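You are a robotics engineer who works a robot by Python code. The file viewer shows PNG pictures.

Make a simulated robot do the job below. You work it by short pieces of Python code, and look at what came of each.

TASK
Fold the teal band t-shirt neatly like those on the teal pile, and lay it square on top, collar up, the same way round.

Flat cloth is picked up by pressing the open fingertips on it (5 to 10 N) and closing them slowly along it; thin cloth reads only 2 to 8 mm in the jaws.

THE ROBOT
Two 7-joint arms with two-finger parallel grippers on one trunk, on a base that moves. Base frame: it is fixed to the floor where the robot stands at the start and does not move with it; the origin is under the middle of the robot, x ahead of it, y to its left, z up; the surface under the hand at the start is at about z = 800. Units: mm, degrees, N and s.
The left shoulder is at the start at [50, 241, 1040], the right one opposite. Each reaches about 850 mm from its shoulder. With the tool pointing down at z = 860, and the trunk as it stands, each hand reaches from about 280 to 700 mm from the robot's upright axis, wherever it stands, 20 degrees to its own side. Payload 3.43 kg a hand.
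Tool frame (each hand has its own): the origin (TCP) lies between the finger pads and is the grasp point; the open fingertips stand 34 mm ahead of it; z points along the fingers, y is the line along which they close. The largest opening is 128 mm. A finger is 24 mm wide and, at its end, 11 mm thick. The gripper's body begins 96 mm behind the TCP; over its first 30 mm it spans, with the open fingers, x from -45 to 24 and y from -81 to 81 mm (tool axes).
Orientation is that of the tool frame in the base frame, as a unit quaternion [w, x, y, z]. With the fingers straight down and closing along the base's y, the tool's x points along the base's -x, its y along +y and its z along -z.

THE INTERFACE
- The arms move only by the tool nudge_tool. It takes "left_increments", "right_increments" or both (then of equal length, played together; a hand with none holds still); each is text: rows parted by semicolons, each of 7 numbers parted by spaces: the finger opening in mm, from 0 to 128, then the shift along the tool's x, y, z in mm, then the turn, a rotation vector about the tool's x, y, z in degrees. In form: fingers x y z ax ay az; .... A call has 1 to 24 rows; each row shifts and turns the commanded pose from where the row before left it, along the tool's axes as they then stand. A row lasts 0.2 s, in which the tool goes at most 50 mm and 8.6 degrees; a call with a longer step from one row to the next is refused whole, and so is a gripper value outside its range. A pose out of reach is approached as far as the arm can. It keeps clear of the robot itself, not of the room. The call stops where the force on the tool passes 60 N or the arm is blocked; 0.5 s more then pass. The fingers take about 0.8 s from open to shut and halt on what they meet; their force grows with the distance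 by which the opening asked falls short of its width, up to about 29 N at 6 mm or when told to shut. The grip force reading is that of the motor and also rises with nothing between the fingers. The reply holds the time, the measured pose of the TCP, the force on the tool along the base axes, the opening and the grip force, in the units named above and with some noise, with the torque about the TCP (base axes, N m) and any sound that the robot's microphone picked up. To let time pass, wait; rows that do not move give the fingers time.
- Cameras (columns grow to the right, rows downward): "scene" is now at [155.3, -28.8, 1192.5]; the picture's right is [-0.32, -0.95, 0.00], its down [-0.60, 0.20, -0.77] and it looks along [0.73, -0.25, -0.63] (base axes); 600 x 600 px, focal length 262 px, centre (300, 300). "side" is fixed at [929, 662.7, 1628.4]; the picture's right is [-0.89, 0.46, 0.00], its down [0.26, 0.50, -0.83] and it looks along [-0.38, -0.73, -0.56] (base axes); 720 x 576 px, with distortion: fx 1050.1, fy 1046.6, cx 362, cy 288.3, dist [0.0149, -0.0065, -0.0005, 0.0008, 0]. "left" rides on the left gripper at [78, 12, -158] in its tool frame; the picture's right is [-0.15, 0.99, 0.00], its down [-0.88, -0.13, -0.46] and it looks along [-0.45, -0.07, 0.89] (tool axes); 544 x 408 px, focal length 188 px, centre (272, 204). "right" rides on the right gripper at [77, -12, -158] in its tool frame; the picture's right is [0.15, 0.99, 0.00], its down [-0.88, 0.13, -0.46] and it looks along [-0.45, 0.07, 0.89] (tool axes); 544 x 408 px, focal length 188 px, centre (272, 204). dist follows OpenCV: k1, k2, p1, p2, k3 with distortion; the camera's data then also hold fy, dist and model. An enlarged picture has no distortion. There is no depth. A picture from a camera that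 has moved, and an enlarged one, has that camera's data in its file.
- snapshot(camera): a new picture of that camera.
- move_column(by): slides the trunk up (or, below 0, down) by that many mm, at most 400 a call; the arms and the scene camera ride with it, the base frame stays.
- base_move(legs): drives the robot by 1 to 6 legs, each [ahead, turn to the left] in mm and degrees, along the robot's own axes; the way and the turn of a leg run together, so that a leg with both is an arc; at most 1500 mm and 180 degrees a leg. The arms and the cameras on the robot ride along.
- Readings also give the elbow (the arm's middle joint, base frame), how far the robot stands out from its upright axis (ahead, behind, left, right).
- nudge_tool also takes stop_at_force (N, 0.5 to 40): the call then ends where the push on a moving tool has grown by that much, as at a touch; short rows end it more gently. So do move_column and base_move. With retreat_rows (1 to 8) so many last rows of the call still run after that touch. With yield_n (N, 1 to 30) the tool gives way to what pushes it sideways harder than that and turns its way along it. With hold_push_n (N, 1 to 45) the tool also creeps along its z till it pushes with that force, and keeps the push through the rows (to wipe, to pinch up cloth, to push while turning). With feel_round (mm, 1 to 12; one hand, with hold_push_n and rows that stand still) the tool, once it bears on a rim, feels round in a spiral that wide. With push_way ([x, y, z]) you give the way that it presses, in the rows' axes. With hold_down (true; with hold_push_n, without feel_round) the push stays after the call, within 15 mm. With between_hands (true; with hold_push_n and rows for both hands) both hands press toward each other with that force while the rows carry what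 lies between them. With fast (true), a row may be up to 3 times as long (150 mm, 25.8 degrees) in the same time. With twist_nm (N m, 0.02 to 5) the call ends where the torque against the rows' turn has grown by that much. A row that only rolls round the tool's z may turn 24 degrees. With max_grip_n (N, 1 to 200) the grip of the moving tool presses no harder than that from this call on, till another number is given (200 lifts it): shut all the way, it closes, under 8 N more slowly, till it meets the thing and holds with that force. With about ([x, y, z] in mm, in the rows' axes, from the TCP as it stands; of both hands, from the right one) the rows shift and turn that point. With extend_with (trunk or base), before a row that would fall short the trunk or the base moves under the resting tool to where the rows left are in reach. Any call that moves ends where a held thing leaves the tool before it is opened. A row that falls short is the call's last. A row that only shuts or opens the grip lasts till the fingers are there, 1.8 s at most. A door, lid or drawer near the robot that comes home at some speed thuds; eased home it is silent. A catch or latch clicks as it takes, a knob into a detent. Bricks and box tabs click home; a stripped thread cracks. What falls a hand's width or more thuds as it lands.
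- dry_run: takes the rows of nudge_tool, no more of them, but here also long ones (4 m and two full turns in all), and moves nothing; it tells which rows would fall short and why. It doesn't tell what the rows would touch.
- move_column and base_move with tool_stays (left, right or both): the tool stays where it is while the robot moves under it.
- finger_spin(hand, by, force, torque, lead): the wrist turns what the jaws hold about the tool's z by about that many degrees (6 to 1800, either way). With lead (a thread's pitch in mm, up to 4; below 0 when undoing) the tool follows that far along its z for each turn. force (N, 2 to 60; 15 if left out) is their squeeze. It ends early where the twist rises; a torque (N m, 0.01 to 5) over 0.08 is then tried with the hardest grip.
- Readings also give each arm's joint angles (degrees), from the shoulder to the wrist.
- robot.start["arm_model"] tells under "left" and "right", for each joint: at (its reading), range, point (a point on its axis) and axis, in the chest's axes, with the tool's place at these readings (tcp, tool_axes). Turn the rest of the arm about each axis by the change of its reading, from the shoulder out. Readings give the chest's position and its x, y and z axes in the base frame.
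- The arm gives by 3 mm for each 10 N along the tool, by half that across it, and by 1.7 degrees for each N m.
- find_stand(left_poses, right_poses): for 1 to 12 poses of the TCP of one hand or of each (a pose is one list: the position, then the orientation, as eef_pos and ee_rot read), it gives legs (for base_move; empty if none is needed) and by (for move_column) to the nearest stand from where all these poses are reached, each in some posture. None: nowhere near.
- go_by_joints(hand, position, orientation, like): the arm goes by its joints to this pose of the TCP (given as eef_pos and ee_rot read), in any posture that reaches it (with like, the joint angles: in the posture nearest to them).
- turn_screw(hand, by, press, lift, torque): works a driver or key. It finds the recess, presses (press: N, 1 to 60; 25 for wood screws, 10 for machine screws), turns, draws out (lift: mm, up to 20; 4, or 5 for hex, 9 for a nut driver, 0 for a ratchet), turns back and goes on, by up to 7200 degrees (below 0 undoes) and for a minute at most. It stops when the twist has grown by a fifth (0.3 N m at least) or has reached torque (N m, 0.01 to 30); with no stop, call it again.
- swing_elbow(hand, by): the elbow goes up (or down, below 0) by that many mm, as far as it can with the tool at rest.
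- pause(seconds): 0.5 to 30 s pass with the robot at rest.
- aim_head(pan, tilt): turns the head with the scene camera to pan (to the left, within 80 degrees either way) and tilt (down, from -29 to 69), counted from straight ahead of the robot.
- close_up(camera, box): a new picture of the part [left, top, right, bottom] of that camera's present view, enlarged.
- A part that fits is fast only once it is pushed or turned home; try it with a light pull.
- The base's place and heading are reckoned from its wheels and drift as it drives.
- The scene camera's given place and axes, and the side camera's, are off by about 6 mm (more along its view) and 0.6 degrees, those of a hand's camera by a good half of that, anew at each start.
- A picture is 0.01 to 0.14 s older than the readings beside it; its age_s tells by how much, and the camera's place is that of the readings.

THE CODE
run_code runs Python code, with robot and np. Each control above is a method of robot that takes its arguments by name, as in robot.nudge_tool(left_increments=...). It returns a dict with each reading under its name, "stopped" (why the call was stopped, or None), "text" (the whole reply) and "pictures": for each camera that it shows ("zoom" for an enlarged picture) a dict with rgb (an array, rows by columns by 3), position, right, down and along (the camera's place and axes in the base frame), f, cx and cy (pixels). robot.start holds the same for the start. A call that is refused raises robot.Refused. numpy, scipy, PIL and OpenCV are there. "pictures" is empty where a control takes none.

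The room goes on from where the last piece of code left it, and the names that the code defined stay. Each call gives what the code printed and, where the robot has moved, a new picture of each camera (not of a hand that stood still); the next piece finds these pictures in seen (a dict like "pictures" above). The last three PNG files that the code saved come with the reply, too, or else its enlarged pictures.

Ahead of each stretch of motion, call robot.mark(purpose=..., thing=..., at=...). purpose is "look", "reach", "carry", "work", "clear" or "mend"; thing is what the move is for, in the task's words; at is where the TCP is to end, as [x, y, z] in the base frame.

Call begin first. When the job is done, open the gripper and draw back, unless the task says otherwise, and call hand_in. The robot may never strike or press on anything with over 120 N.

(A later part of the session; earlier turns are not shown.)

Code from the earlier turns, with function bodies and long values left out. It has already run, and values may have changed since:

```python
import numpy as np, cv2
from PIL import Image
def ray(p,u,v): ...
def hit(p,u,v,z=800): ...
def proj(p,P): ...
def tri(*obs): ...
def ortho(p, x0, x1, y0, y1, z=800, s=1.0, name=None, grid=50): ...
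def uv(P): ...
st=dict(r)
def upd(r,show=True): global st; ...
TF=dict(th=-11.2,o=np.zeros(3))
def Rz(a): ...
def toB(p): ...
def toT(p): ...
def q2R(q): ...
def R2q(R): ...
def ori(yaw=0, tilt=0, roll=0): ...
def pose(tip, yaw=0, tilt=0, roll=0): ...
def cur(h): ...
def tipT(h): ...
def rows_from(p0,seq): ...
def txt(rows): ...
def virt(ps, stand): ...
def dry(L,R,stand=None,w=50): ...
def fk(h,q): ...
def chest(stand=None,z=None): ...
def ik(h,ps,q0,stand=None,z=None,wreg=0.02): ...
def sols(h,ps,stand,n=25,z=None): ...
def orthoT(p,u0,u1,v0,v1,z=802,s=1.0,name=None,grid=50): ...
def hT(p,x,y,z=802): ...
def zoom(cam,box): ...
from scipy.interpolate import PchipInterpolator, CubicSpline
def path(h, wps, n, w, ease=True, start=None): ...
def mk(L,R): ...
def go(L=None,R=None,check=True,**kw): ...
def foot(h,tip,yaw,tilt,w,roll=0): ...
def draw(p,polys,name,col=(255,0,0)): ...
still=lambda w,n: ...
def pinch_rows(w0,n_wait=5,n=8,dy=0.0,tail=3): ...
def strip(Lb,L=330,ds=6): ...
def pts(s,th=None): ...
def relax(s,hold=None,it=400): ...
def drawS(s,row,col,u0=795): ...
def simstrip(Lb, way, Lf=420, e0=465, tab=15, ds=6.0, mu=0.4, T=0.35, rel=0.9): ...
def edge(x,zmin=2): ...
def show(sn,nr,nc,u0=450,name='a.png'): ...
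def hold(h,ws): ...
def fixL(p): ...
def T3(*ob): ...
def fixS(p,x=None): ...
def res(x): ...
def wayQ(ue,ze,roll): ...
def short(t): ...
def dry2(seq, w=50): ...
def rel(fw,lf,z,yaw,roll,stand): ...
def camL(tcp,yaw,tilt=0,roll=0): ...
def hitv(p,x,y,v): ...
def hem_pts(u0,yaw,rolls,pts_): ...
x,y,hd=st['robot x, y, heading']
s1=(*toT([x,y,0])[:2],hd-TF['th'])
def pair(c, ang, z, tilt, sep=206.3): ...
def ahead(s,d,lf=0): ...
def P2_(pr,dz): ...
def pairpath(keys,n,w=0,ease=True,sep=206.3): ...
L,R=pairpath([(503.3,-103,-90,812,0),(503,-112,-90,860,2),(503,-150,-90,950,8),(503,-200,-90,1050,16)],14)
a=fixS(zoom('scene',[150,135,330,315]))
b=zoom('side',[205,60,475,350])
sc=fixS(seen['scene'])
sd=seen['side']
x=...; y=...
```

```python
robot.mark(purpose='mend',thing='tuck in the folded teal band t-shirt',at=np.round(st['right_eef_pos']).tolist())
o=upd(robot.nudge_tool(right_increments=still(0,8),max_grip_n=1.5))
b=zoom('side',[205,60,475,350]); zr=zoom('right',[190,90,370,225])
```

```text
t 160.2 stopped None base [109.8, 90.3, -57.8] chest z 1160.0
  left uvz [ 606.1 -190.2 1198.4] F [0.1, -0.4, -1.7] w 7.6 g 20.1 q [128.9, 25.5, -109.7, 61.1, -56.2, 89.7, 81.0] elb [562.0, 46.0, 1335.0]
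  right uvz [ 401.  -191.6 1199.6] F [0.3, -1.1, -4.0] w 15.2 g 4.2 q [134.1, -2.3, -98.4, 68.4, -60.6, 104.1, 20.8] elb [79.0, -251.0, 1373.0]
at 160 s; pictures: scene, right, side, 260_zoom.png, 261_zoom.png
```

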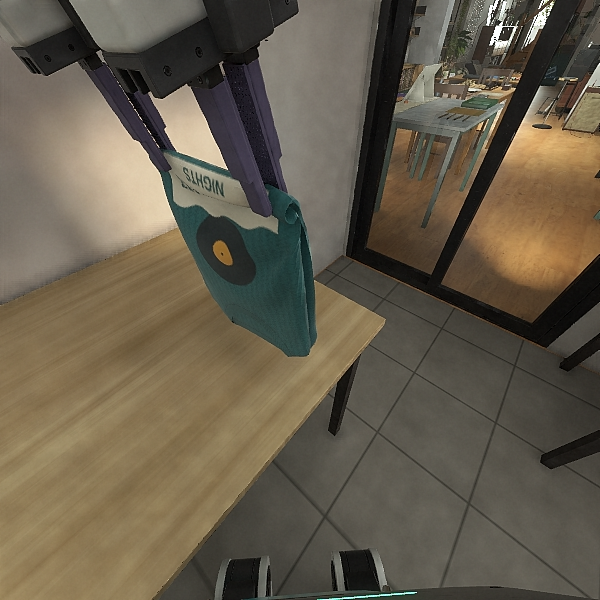

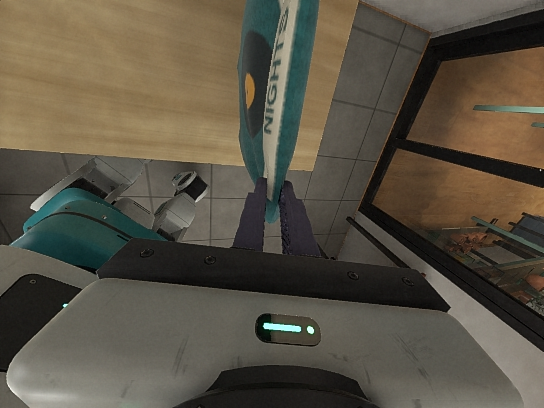

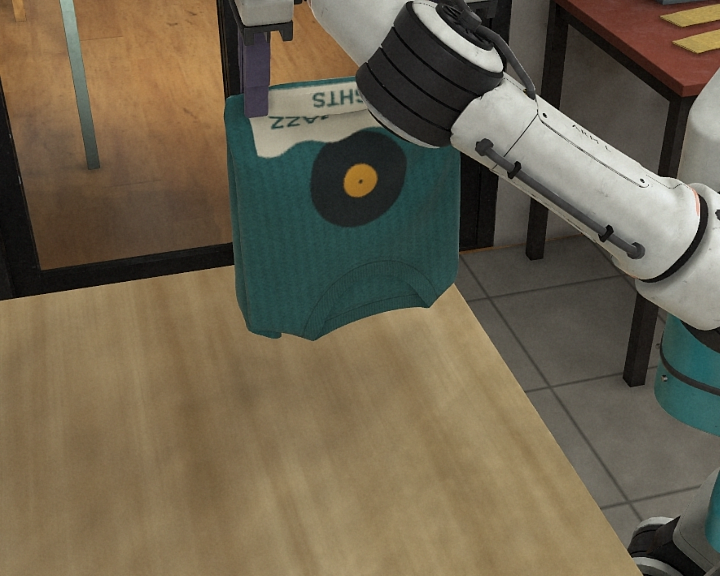

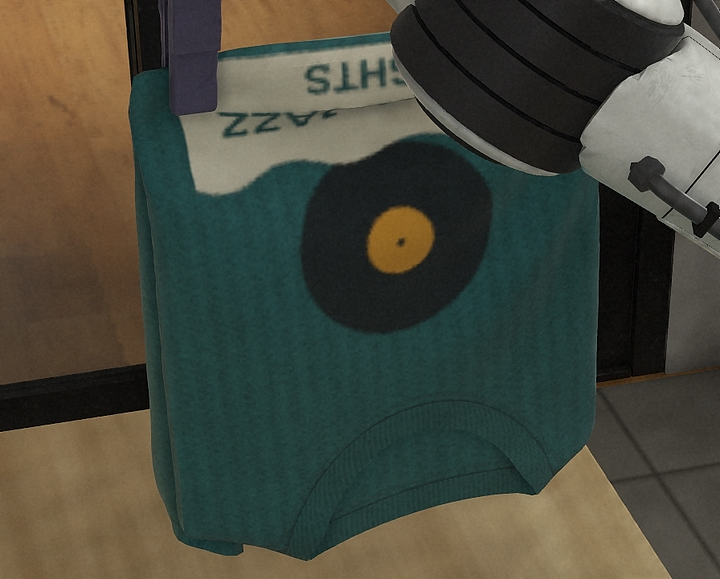

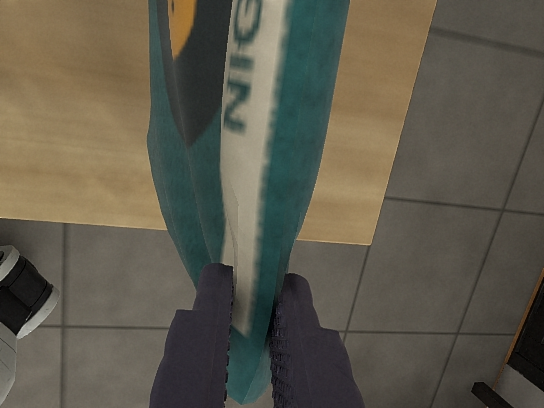

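```python
o=upd(robot.nudge_tool(right_increments=still(0,12),max_grip_n=1))
b=zoom('side',[205,60,475,350]); a=fixS(zoom('scene',[230,160,330,260]))
```

```text
t 162.7 stopped None base [109.8, 90.3, -57.8] chest z 1160.0
  left uvz [ 606.1 -190.2 1198.4] F [0.1, -0.4, -1.7] w 7.6 g 20.1 q [128.9, 25.5, -109.7, 61.1, -56.2, 89.7, 81.0] elb [562.0, 46.0, 1335.0]
  right uvz [ 400.8 -190.8 1200. ] F [1.5, -1.3, -2.8] w 15.2 g 3.4 q [134.1, -2.2, -98.3, 68.5, -60.5, 104.1, 20.9] elb [79.0, -251.0, 1373.0]
at 163 s; pictures: scene, side, 264_zoom.png, 265_zoom.png
```

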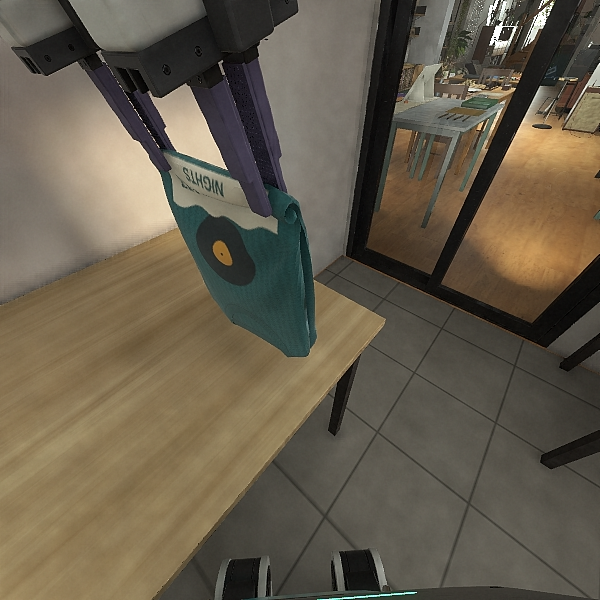

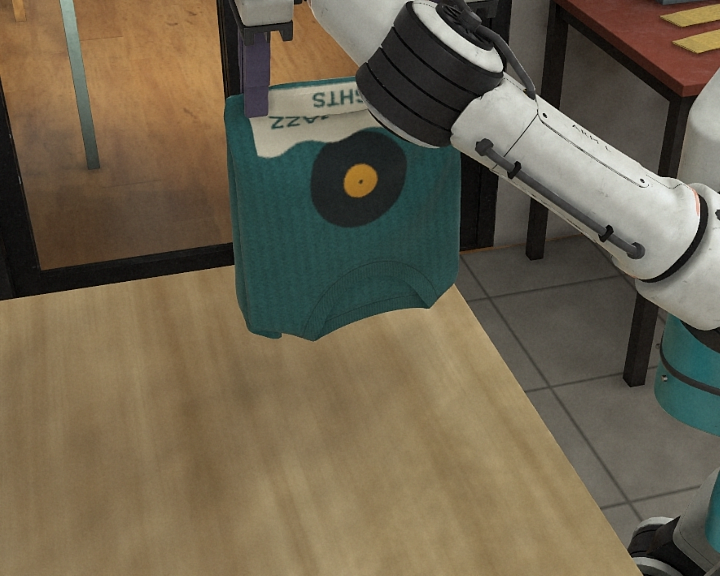

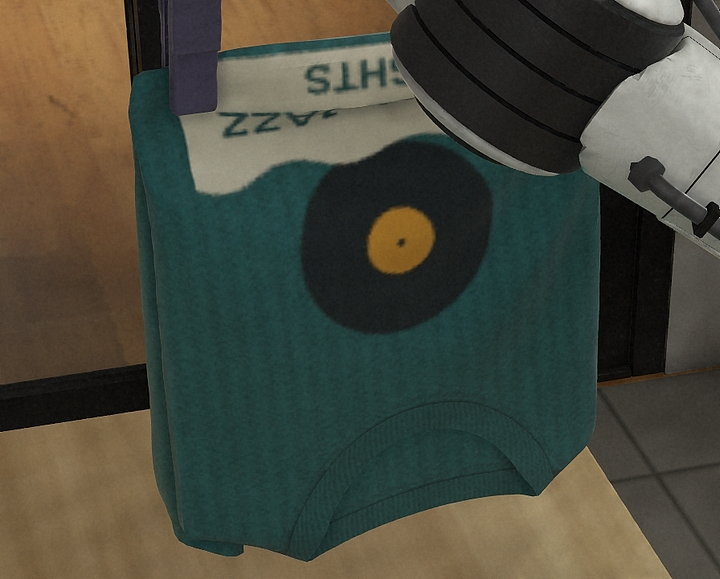

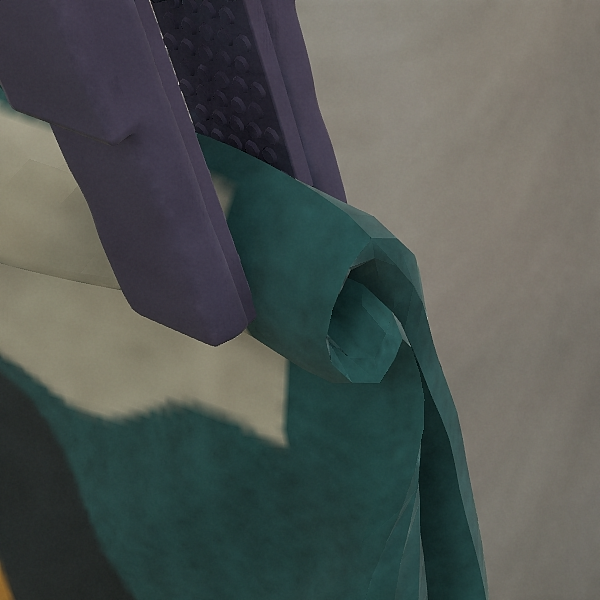

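```python
keys=[(503.5,-200,-90,1166,16),(503.5,-300,-90,1160,26),(503.5,-362,-90,1140,33)]
keys2=[(503.5,-362,-90,1140,33),(503.5,-325,-90,1100,28),(503.5,-270,-90,1030,20),(503.5,-188,-90,917,10),(503.5,-120,-90,844,3),(503.5,-86,-90,815,0)]
La,Ra=pairpath(keys,8); Lb_,Rb=pairpath(keys2,16)
print(robot.dry_run(**mk(La+Lb_,Ra+Rb))['text'])
```

```text
every row is in reach
at 163 s; pictures: scene, side
```

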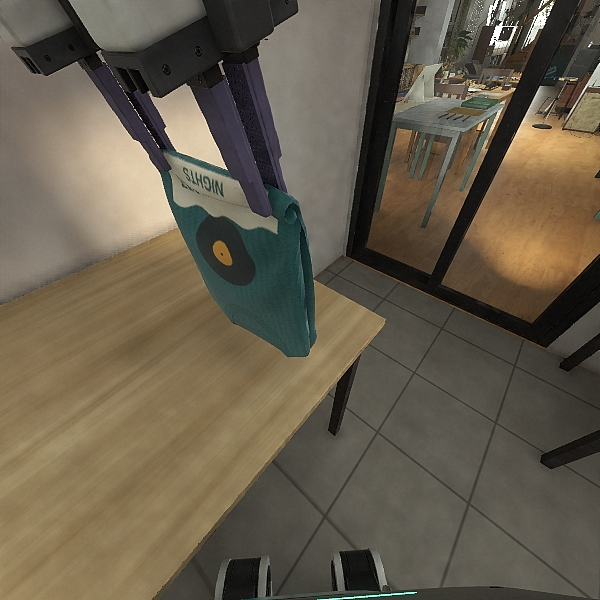

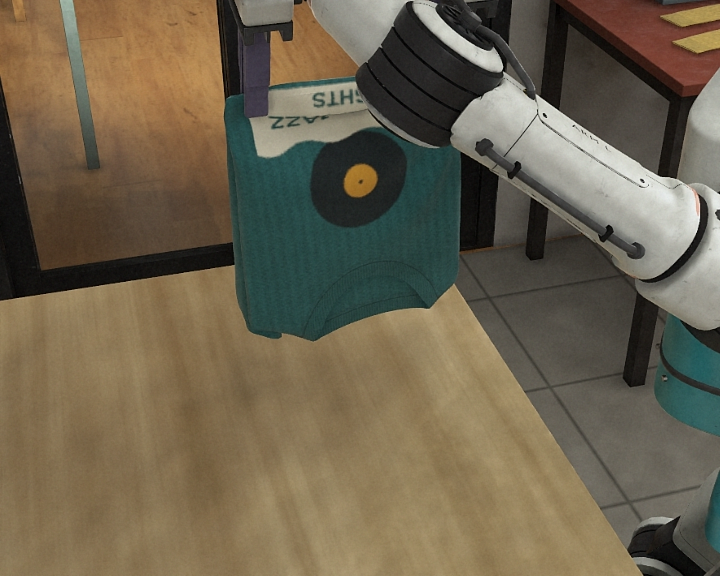

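```python
La,Ra=pairpath(keys,11)
o=go(La,Ra,max_grip_n=200)
Lb_,Rb=pairpath(keys2,20,ease=False)
o=go(Lb_,Rb); print(tipT('left'),tipT('right'))
sc=fixS(robot.snapshot(camera='scene')['pictures']['scene'])
orthoT(sc,300,720,-470,100,z=812,s=1.8,grid=50,name='o1.png');
```

```text
t 165.5 stopped None base [109.9, 90.3, -57.8] chest z 1160.0
  left uvz [ 606.8 -343.5 1168.7] F [3.7, -1.0, -5.1] w 7.6 g 19.5 q [116.0, 10.8, -105.0, 41.0, -58.1, 70.6, 76.1] elb [523.0, -38.0, 1291.0]
  right uvz [ 400.8 -343.5 1168.7] F [0.9, -0.1, -1.6] w 10.6 g 26.3 q [130.5, 5.6, -110.0, 73.8, -79.5, 97.0, 12.2] elb [51.0, -288.0, 1357.0]
t 170.4 stopped None base [109.8, 90.2, -57.8] chest z 1159.9
  left uvz [606.5 -85.6 850.6] F [0.8, -0.9, 0.0] w 7.4 g 19.5 q [105.3, 39.0, -126.1, 92.0, -77.9, 63.6, 93.2] elb [627.0, 67.0, 1215.0]
  right uvz [400.8 -87.5 850. ] F [1.7, -3.6, 4.7] w 9.6 g 23.8 q [100.0, -7.0, -113.2, 90.6, -79.9, 66.2, 46.9] elb [141.0, -305.0, 1205.0]
[606.56376345 -85.75979897 816.60034012] [400.86452822 -87.84984212 816.00170059]
at 171 s; pictures: scene, right, left, side, o1.png
```

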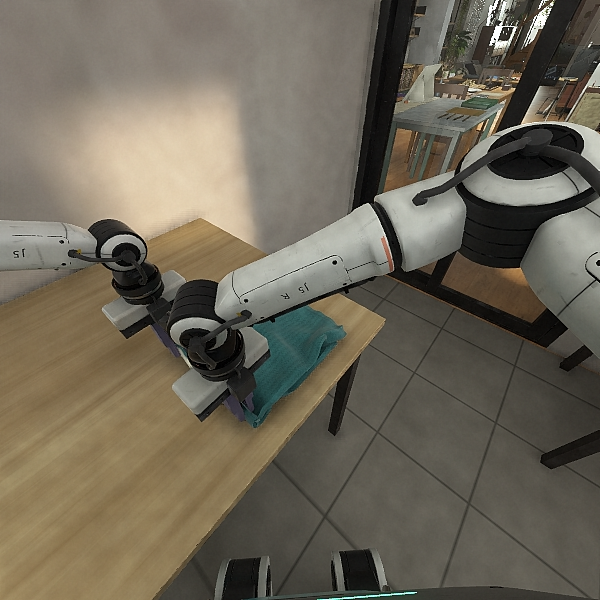

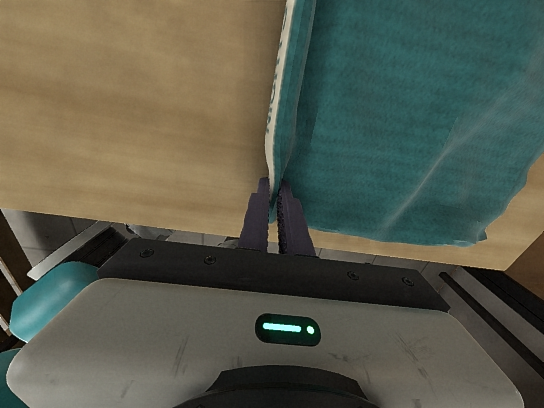

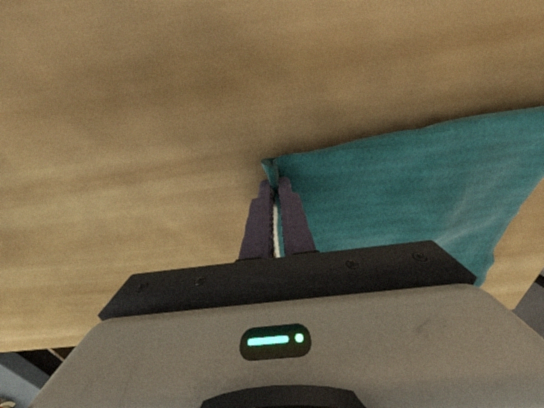

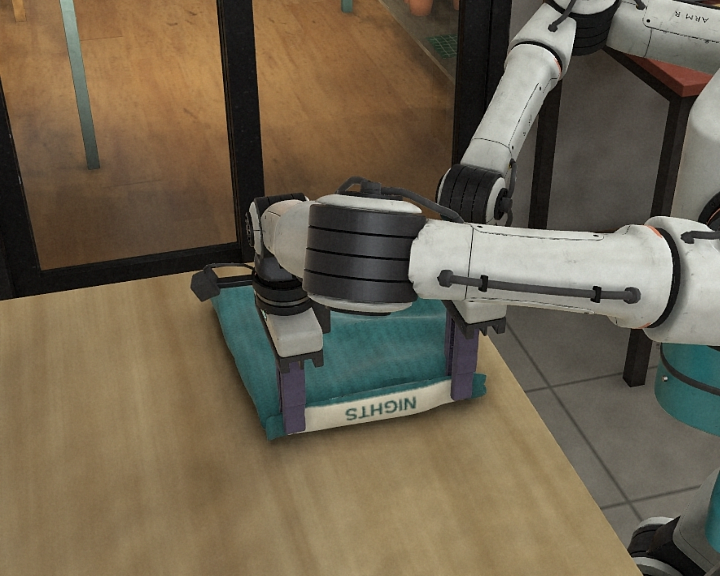

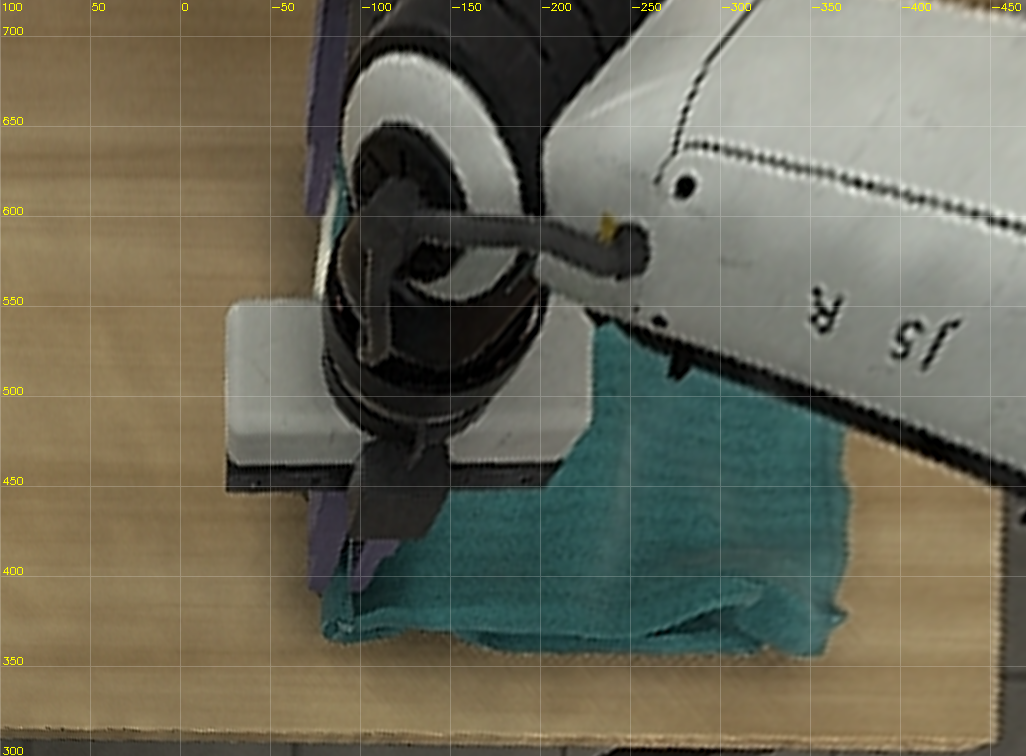

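```python
lc=fixL(seen['left']); rc=seen['right']
i1=orthoT(lc,320,720,-450,-30,z=812,s=1.4,grid=50); i2=orthoT(rc,320,720,-450,-30,z=812,s=1.4,grid=50)
Image.fromarray(np.hstack([i1,i2])).save('a.png')
b=zoom('side',[190,260,500,460]); Image.fromarray(b['rgb']).save('b.png')
c=zoom('scene',[225,310,355,440]); Image.fromarray(c['rgb']).save('c.png')
```

```text
at 174 s; pictures: a.png, b.png, c.png
```

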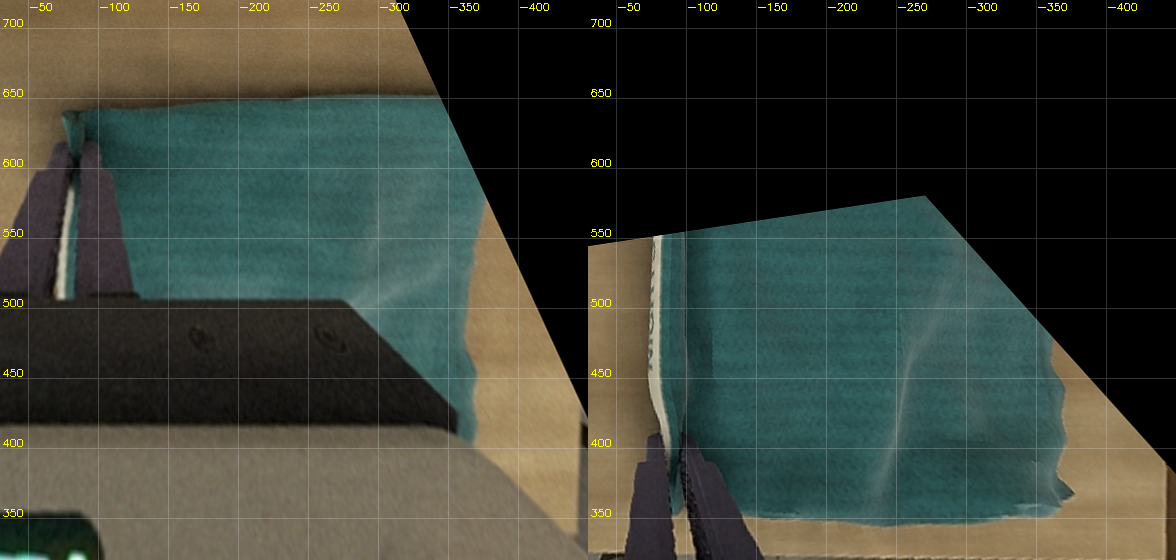

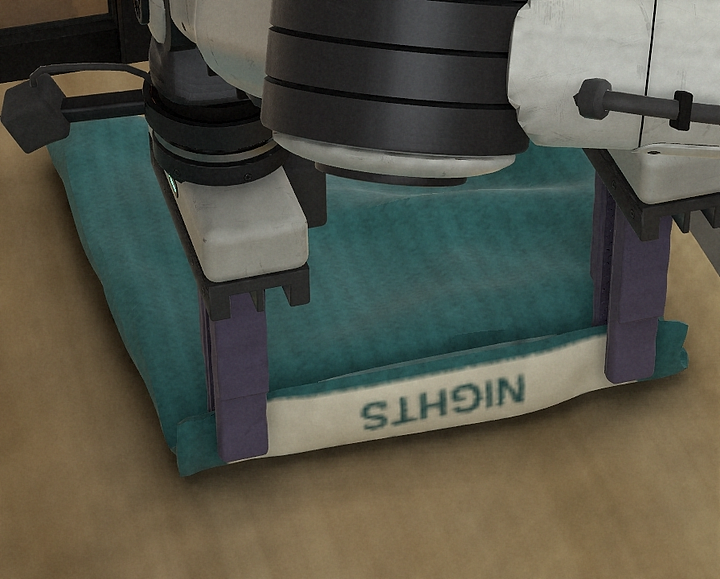

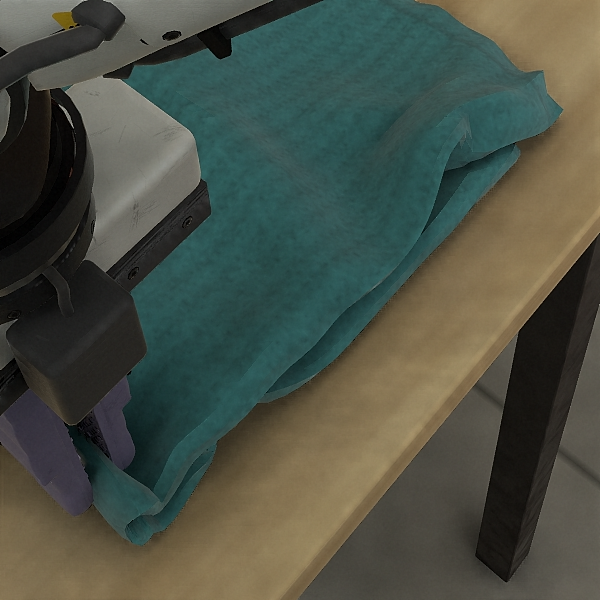

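```python
R=hold('right',[22,36,36])
R+=path('right',[((400.8,-86,829),-180)],3,36)
o=go(None,R); print(tipT('right'))
c=fixS(zoom('scene',[220,380,290,450])); b=zoom('side',[400,340,510,428]); zr=zoom('right',[190,90,370,225])
Image.fromarray(c['rgb']).save('a.png');Image.fromarray(b['rgb']).save('b.png');Image.fromarray(zr['rgb']).save('c.png')
```

```text
t 177.2 stopped None base [109.8, 90.3, -57.8] chest z 1159.7
  left uvz [607.  -85.4 850.6] F [1.1, -0.8, -0.3] w 7.4 g 19.5 q [105.3, 39.0, -126.1, 92.0, -77.8, 63.7, 93.2] elb [626.0, 67.0, 1215.0]
  right uvz [400.6 -85.7 861.7] F [-1.2, 2.1, 0.4] w 35.6 g 0.0 q [101.0, -6.3, -111.8, 91.3, -78.8, 66.9, 46.6] elb [137.0, -306.0, 1211.0]
[400.70874035 -85.64534825 827.70034012]
at 178 s; pictures: scene, right, side, a.png, b.png, c.png
```

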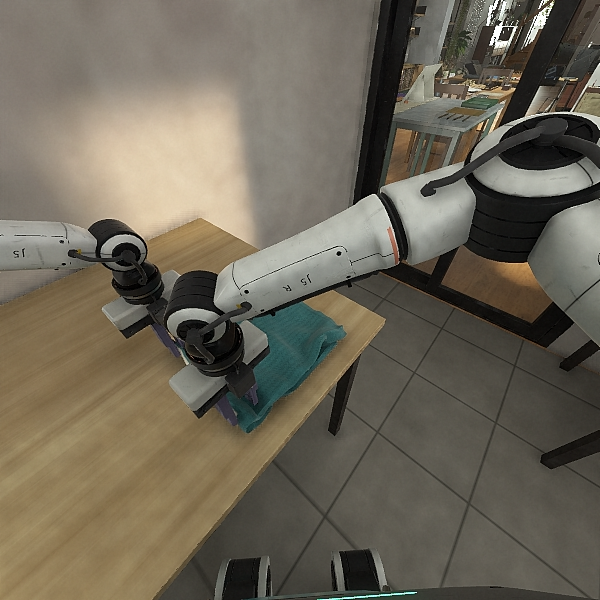

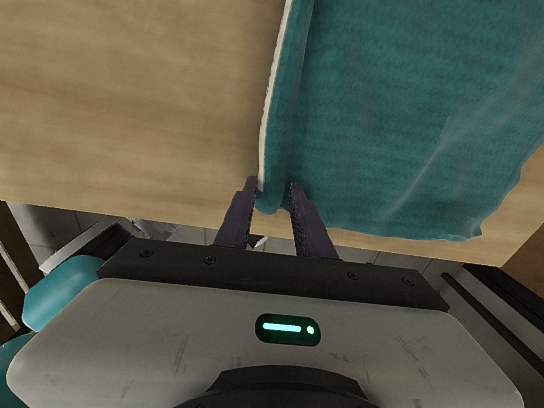

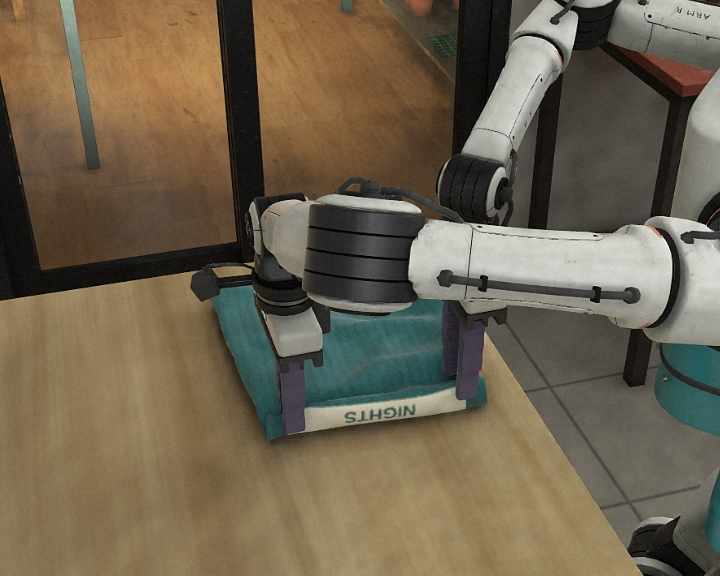

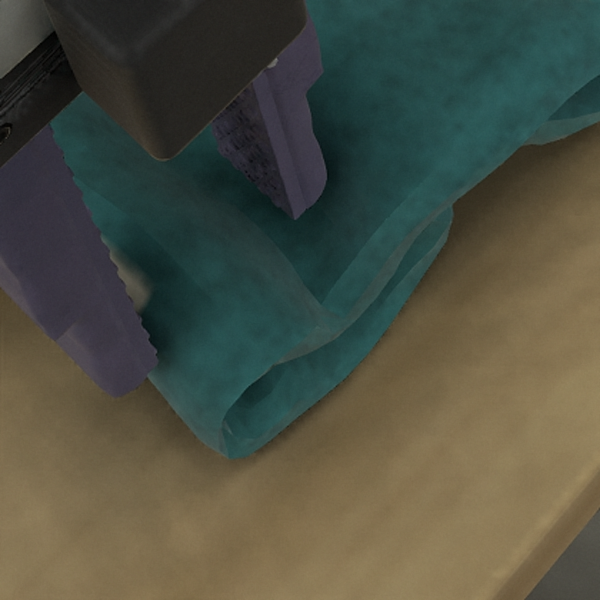

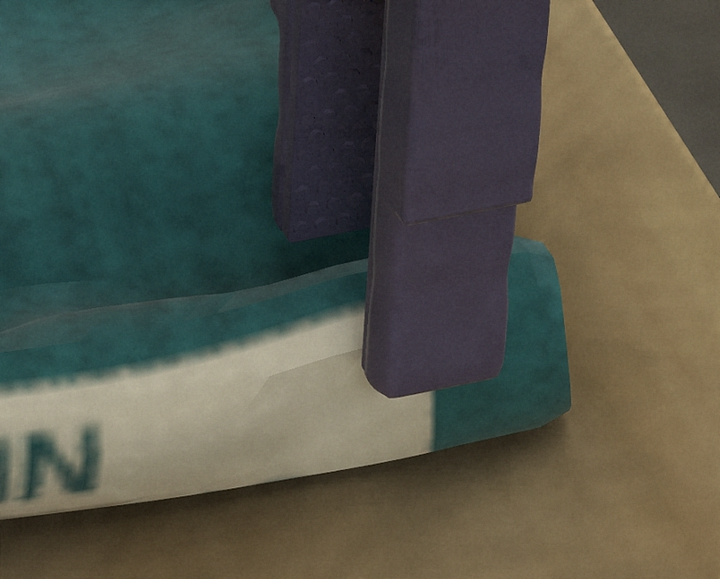

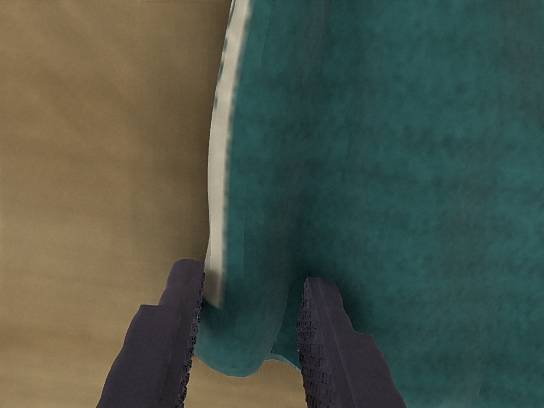

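```python
R=path('right',[((400.8,-85,824.5),-180,0,8)],2,36)
R+=[(R[-1][0],w) for w in (30,24,18,12,6,0,0,0,0)]
o=go(None,R); print(tipT('right'))
c=fixS(zoom('scene',[220,380,290,450])); b=zoom('side',[260,340,510,460]); zr=zoom('right',[190,90,370,225])
Image.fromarray(c['rgb']).save('a.png');Image.fromarray(b['rgb']).save('b.png');Image.fromarray(zr['rgb']).save('c.png')
```

```text
t 191.5 stopped None base [109.8, 90.3, -57.8] chest z 1159.8
  left uvz [606.9 -85.3 850.6] F [0.2, -0.2, -0.3] w 7.4 g 19.5 q [105.3, 39.0, -126.1, 92.0, -77.8, 63.7, 93.2] elb [626.0, 67.0, 1215.0]
  right uvz [400.8 -80.6 858.4] F [-0.3, -0.7, 2.1] w 7.6 g 15.9 q [103.2, -12.6, -113.9, 90.3, -81.1, 70.0, 52.1] elb [161.0, -281.0, 1220.0]
[400.7090145  -85.29957919 824.72807047]
at 192 s; pictures: scene, right, side, a.png, b.png, c.png
```

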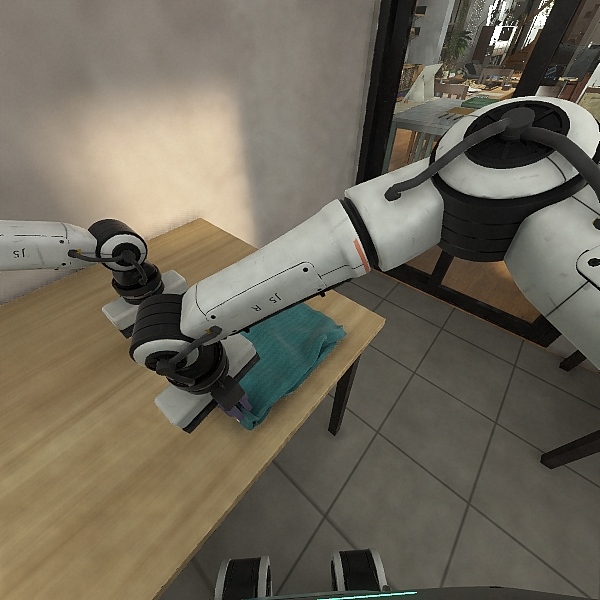

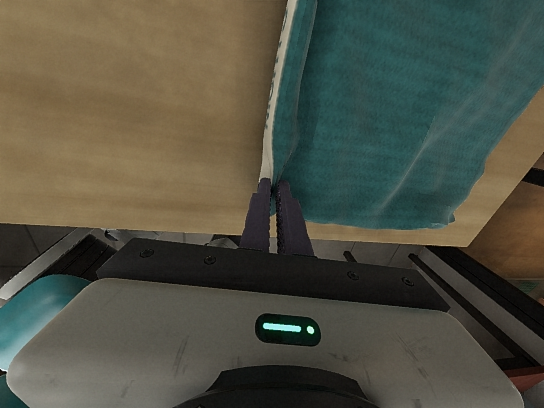

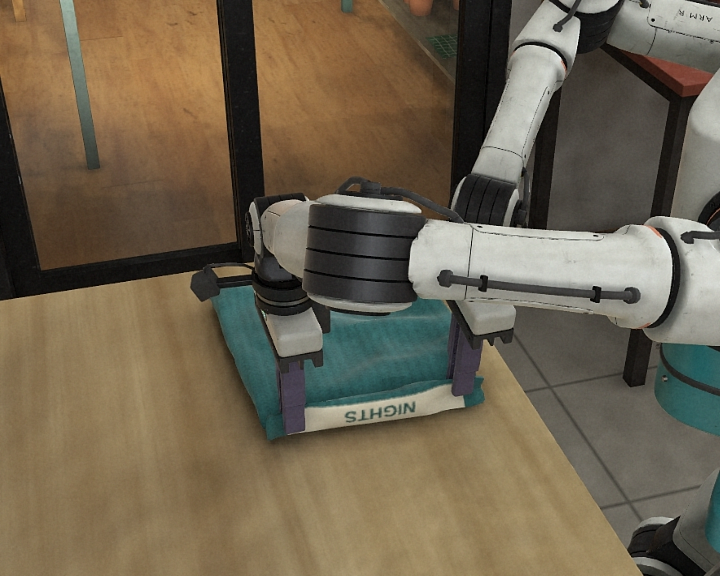

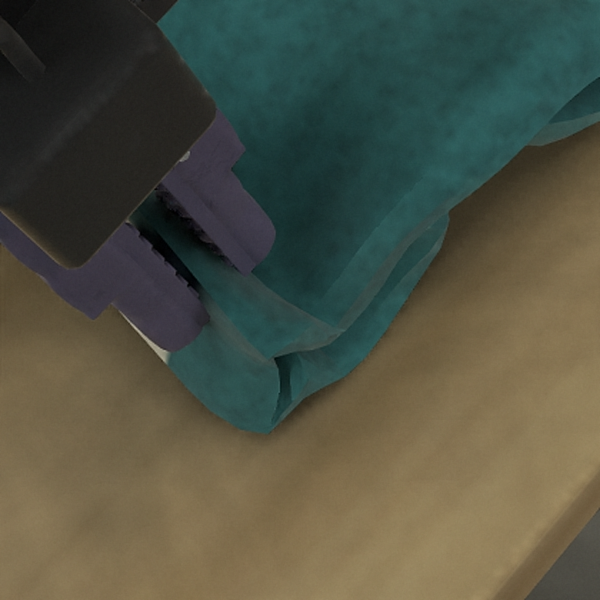

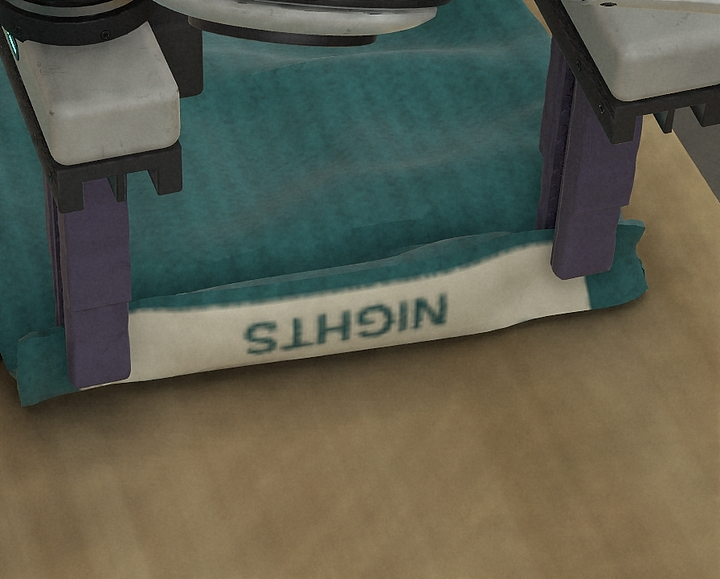

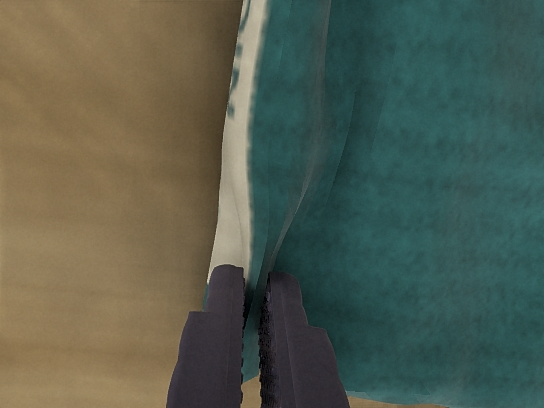

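```python
def pairpath(keys,n,w=0,ease=True,sep=206.3,dzr=0.0):
    K=np.array(keys,float)
    d=np.linalg.norm(np.diff(K[:,[0,1,3]],axis=0),axis=1)+2.5*np.abs(np.diff(K[:,2]))+2*np.abs(np.diff(K[:,4]))+1e-3
    s=np.r_[0,np.cumsum(d)]/d.sum(); f=PchipInterpolator(s,K,axis=0)
    t=np.arange(1,n+1)/n
    if ease: t=0.4*t+0.6*(0.5-0.5*np.cos(np.pi*t))
    L=[];R=[]
    for k in f(np.clip(t,0,1)):
        a_,b_=pair(k[:2],k[2],k[3],k[4],sep); pb,Rb=pose(*b_)
        L.append((pose(*a_),w)); R.append(((pb-Rb.apply([0,0,dzr]),Rb),w))
    return L,R
robot.mark(purpose='carry',thing='folded teal band t-shirt',at=[905,310,905])
L,R=pairpath([(503.7,-85.5,-90,818,4),(503.7,-98,-90,870,6),(503.7,-140,-90,970,11),(503.7,-195,-90,1100,18),(503.7,-205,-90,1185,22)],19,dzr=6)
o=go(L,R); print(tipT('left'),tipT('right'))
b=zoom('side',[205,40,475,350])
```

```text
t 195.7 stopped None base [109.8, 90.3, -57.8] chest z 1160.0
  left uvz [ 607.5 -194.1 1216.4] F [1.9, 1.2, -5.0] w 7.4 g 19.8 q [128.2, 28.7, -104.6, 63.3, -58.8, 87.5, 82.1] elb [571.9, 58.0, 1330.0]
  right uvz [ 400.5 -190.3 1221.9] F [2.2, -1.9, -1.6] w 7.2 g 14.9 q [138.5, -5.0, -100.6, 66.6, -61.0, 105.4, 19.2] elb [82.0, -228.0, 1388.0]
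[ 607.40638146 -206.58929773 1184.7750572 ] [ 400.4032655  -203.08487147 1190.38139206]
at 196 s; pictures: scene, right, left, side, 291_zoom.png
```

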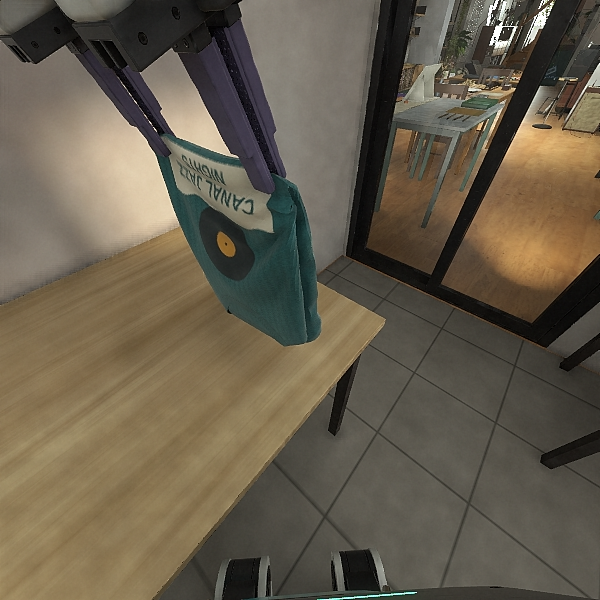

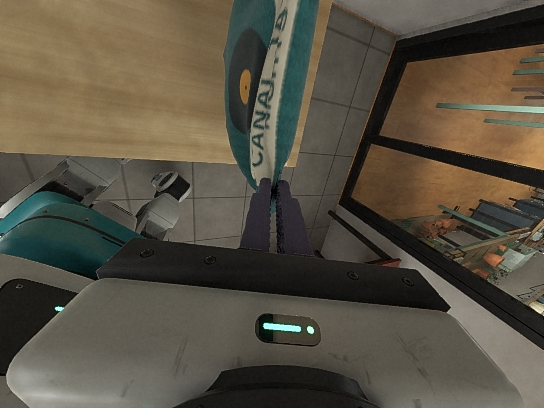

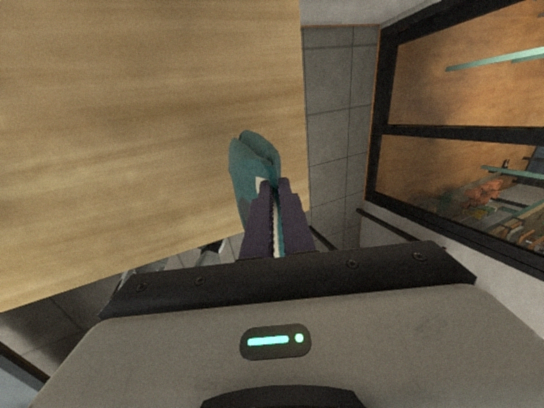

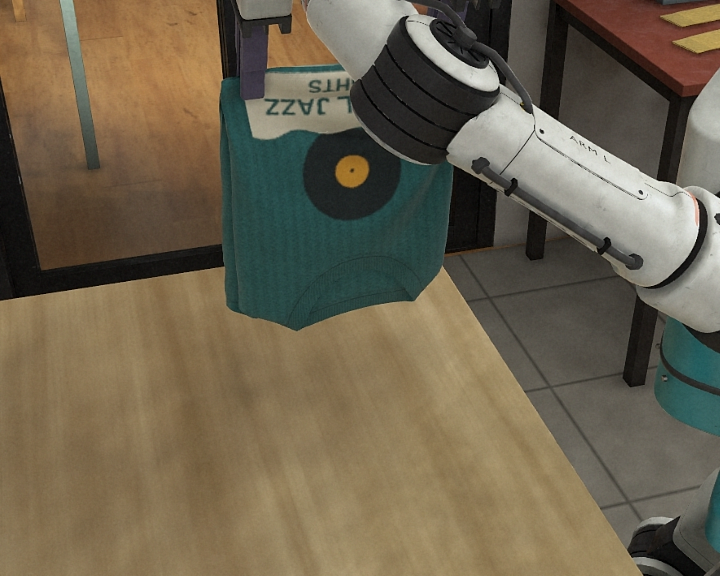

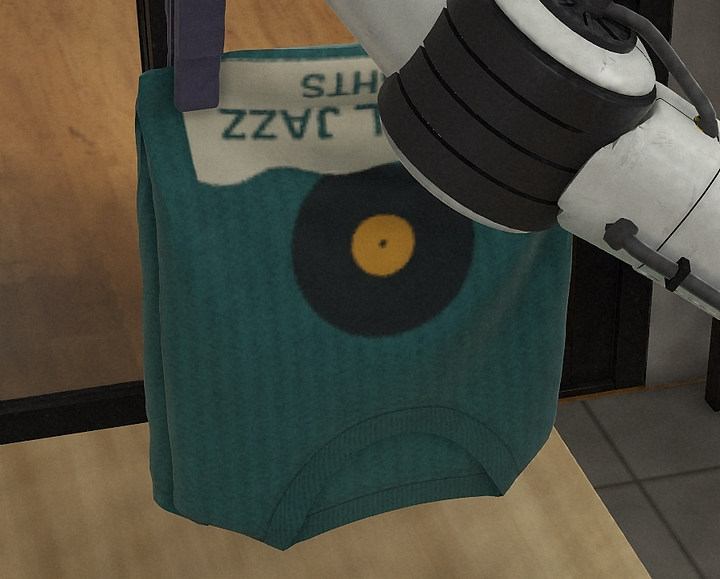

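```python
sc=fixS(seen['scene']); sd=seen['side']
a=fixS(zoom('scene',[150,120,380,350])); Image.fromarray(a['rgb']).save('a.png')
print('far neck',T3((sc,229,314),(sd,296,331)),'near neck',T3((sc,285,346),(sd,415,301)),'label',T3((sc,226,244),(sd,352,170)),'near sh',T3((sc,306,343),(sd,443,266)))
print('finger L by side',hitv(sd,253,99,-196), 'true',tipT('left'))
for n,(x,y) in dict(neckfar=(296,331),necknear=(415,301),shnear=(443,266),shfar=(241,313),hemfar=(228,307),topfar=(222,80),banL=(252,138)).items(): print(n,hitv(sd,x,y,-205))
```

```text
far neck (array([ 568. , -198.8,  859.6]), array([2.8, 2.8])) near neck (array([ 410.1, -210.9,  866.9]), array([4.1, 4.1])) label (array([ 496. , -190.8, 1076.4]), array([1.8, 1.8])) near sh (array([ 368. , -223.7,  903.4]), array([2.6, 2.6]))
finger L by side [ 602.4 -196.  1172. ] true [ 607.40638146 -206.58929773 1184.7750572 ]
neckfar [ 565.1 -205.   851.8]
necknear [ 409.  -205.   867.1]
shnear [ 373.3 -205.   913.8]
shfar [ 631.9 -205.   892.7]
hemfar [ 646.9 -205.   904.6]
topfar [ 632.3 -205.  1193.4]
banL [ 604.6 -205.  1122.6]
at 197 s; pictures: a.png
```

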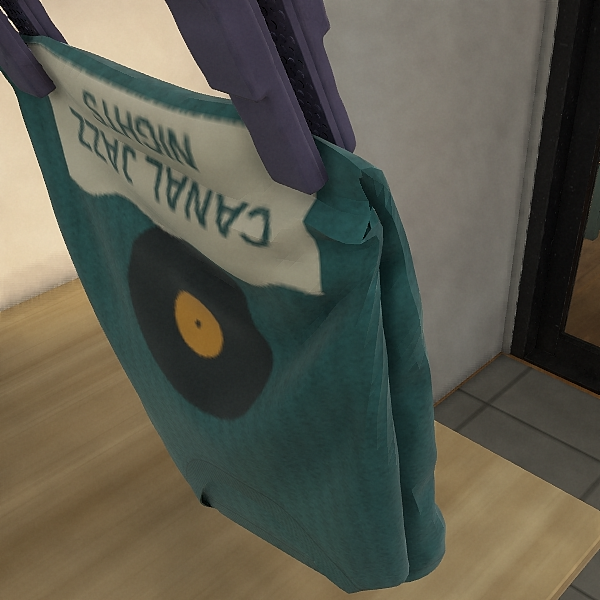

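```python
x,y,hd=st['robot x, y, heading']; s1=(*toT([x,y,0])[:2],hd-TF['th'])
c1=ahead(s1,485,-40)
L,R=pairpath([(503.7,-205,-90,1185,22),(c1[0],c1[1],s1[2],1225,28)],14,dzr=3)
o=go(L,R); print(tipT('left'),tipT('right')); print(st['stands out'])
```

```text
t 201.4 stopped None base [109.8, 90.3, -57.8] chest z 1159.9
  left uvz [ 457.9 -187.6 1255.2] F [1.8, -2.3, -2.7] w 7.2 g 19.3 q [149.2, 18.2, -110.1, 87.8, -60.0, 82.6, 152.7] elb [493.0, 84.0, 1414.0]
  right uvz [ 307.3 -327.8 1256.4] F [0.3, 0.7, -2.8] w 7.0 g 14.2 q [137.8, 33.4, -94.2, 94.3, -73.0, 95.5, -28.9] elb [-101.0, -314.0, 1359.0]
[ 468.73280318 -199.46143799 1225.23042229] [ 318.2456315  -339.52816495 1226.39148027]
[500.0, 280.0, 390.0, 460.0]
at 202 s; pictures: scene, right, left, side
```

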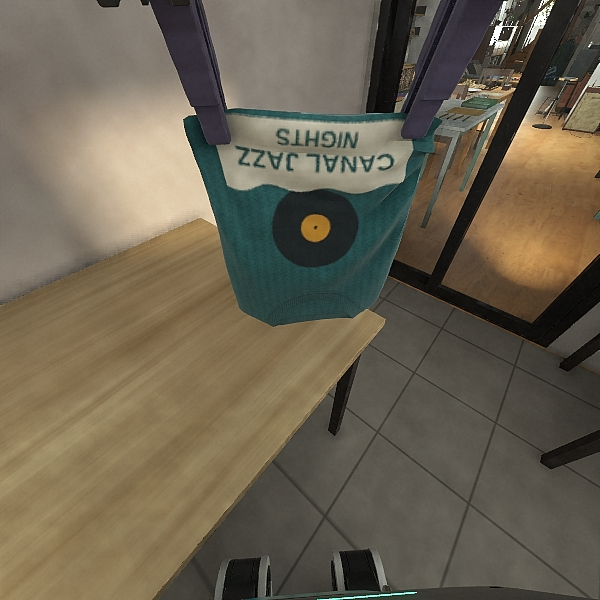

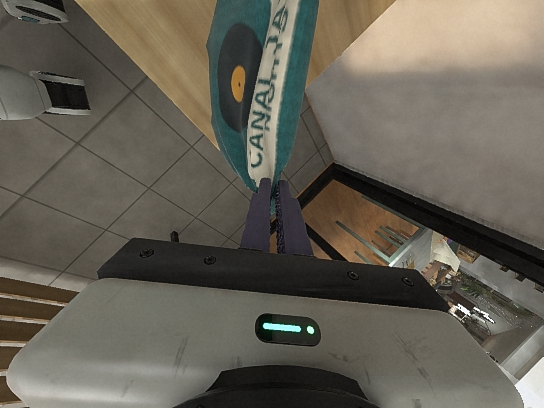

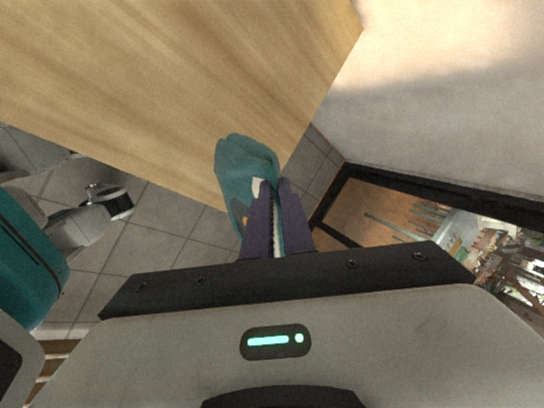

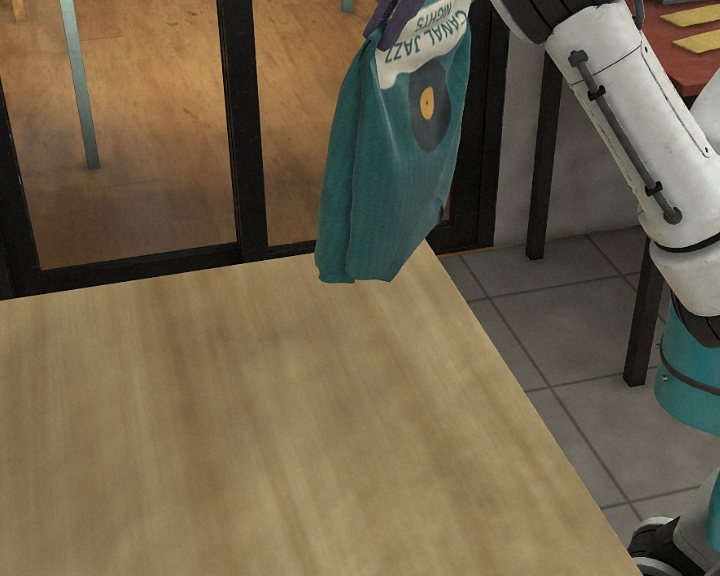

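```python
def drive(s,legs):
    u,v,h=s; out=[]
    for d,t in legs:
        for i in range(50):
            h+=t/100; u+=d/50*np.cos(np.radians(h)); v+=d/50*np.sin(np.radians(h)); h+=t/100
        out.append((round(u),round(v),round(h,1)))
    return out
legs=[[-60,16],[-110,0],[0,65],[145,0],[56,-25.4]]
print(s1,drive(s1,legs))
o=upd(robot.base_move(legs=legs))
x,y,hd=st['robot x, y, heading']; s2=(*toT([x,y,0])[:2],hd-TF['th']); print(s2,tipT('left'),tipT('right'))
```

```text
(np.float64(90.16951414217776), np.float64(109.90718229198491), -46.599999999999994) [(43, 147, -30.6), (-51, 203, -30.6), (-51, 203, 34.4), (68, 285, 34.4), (120, 306, 9.0)]
t 210.7 stopped None base [173.3, 278.4, -2.8] chest z 1159.9
  left uvz [ 575.9  435.3 1255.3] F [1.3, -0.2, -3.5] w 7.2 g 19.0 q [149.1, 18.2, -110.0, 87.6, -60.0, 82.7, 152.5] elb [402.0, 585.0, 1414.0]
  right uvz [ 605.5  230.9 1255.9] F [0.5, 1.6, -0.5] w 6.8 g 13.3 q [137.6, 33.5, -94.1, 94.3, -73.2, 95.6, -29.1] elb [390.0, -131.0, 1358.0]
(np.float64(115.92468504237472), np.float64(306.75872831563606), 8.399999999999999) [ 591.83092305  437.46294177 1225.33016985] [ 621.27329653  233.28116922 1225.88367265]
at 211 s; pictures: scene, right, left, side
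```

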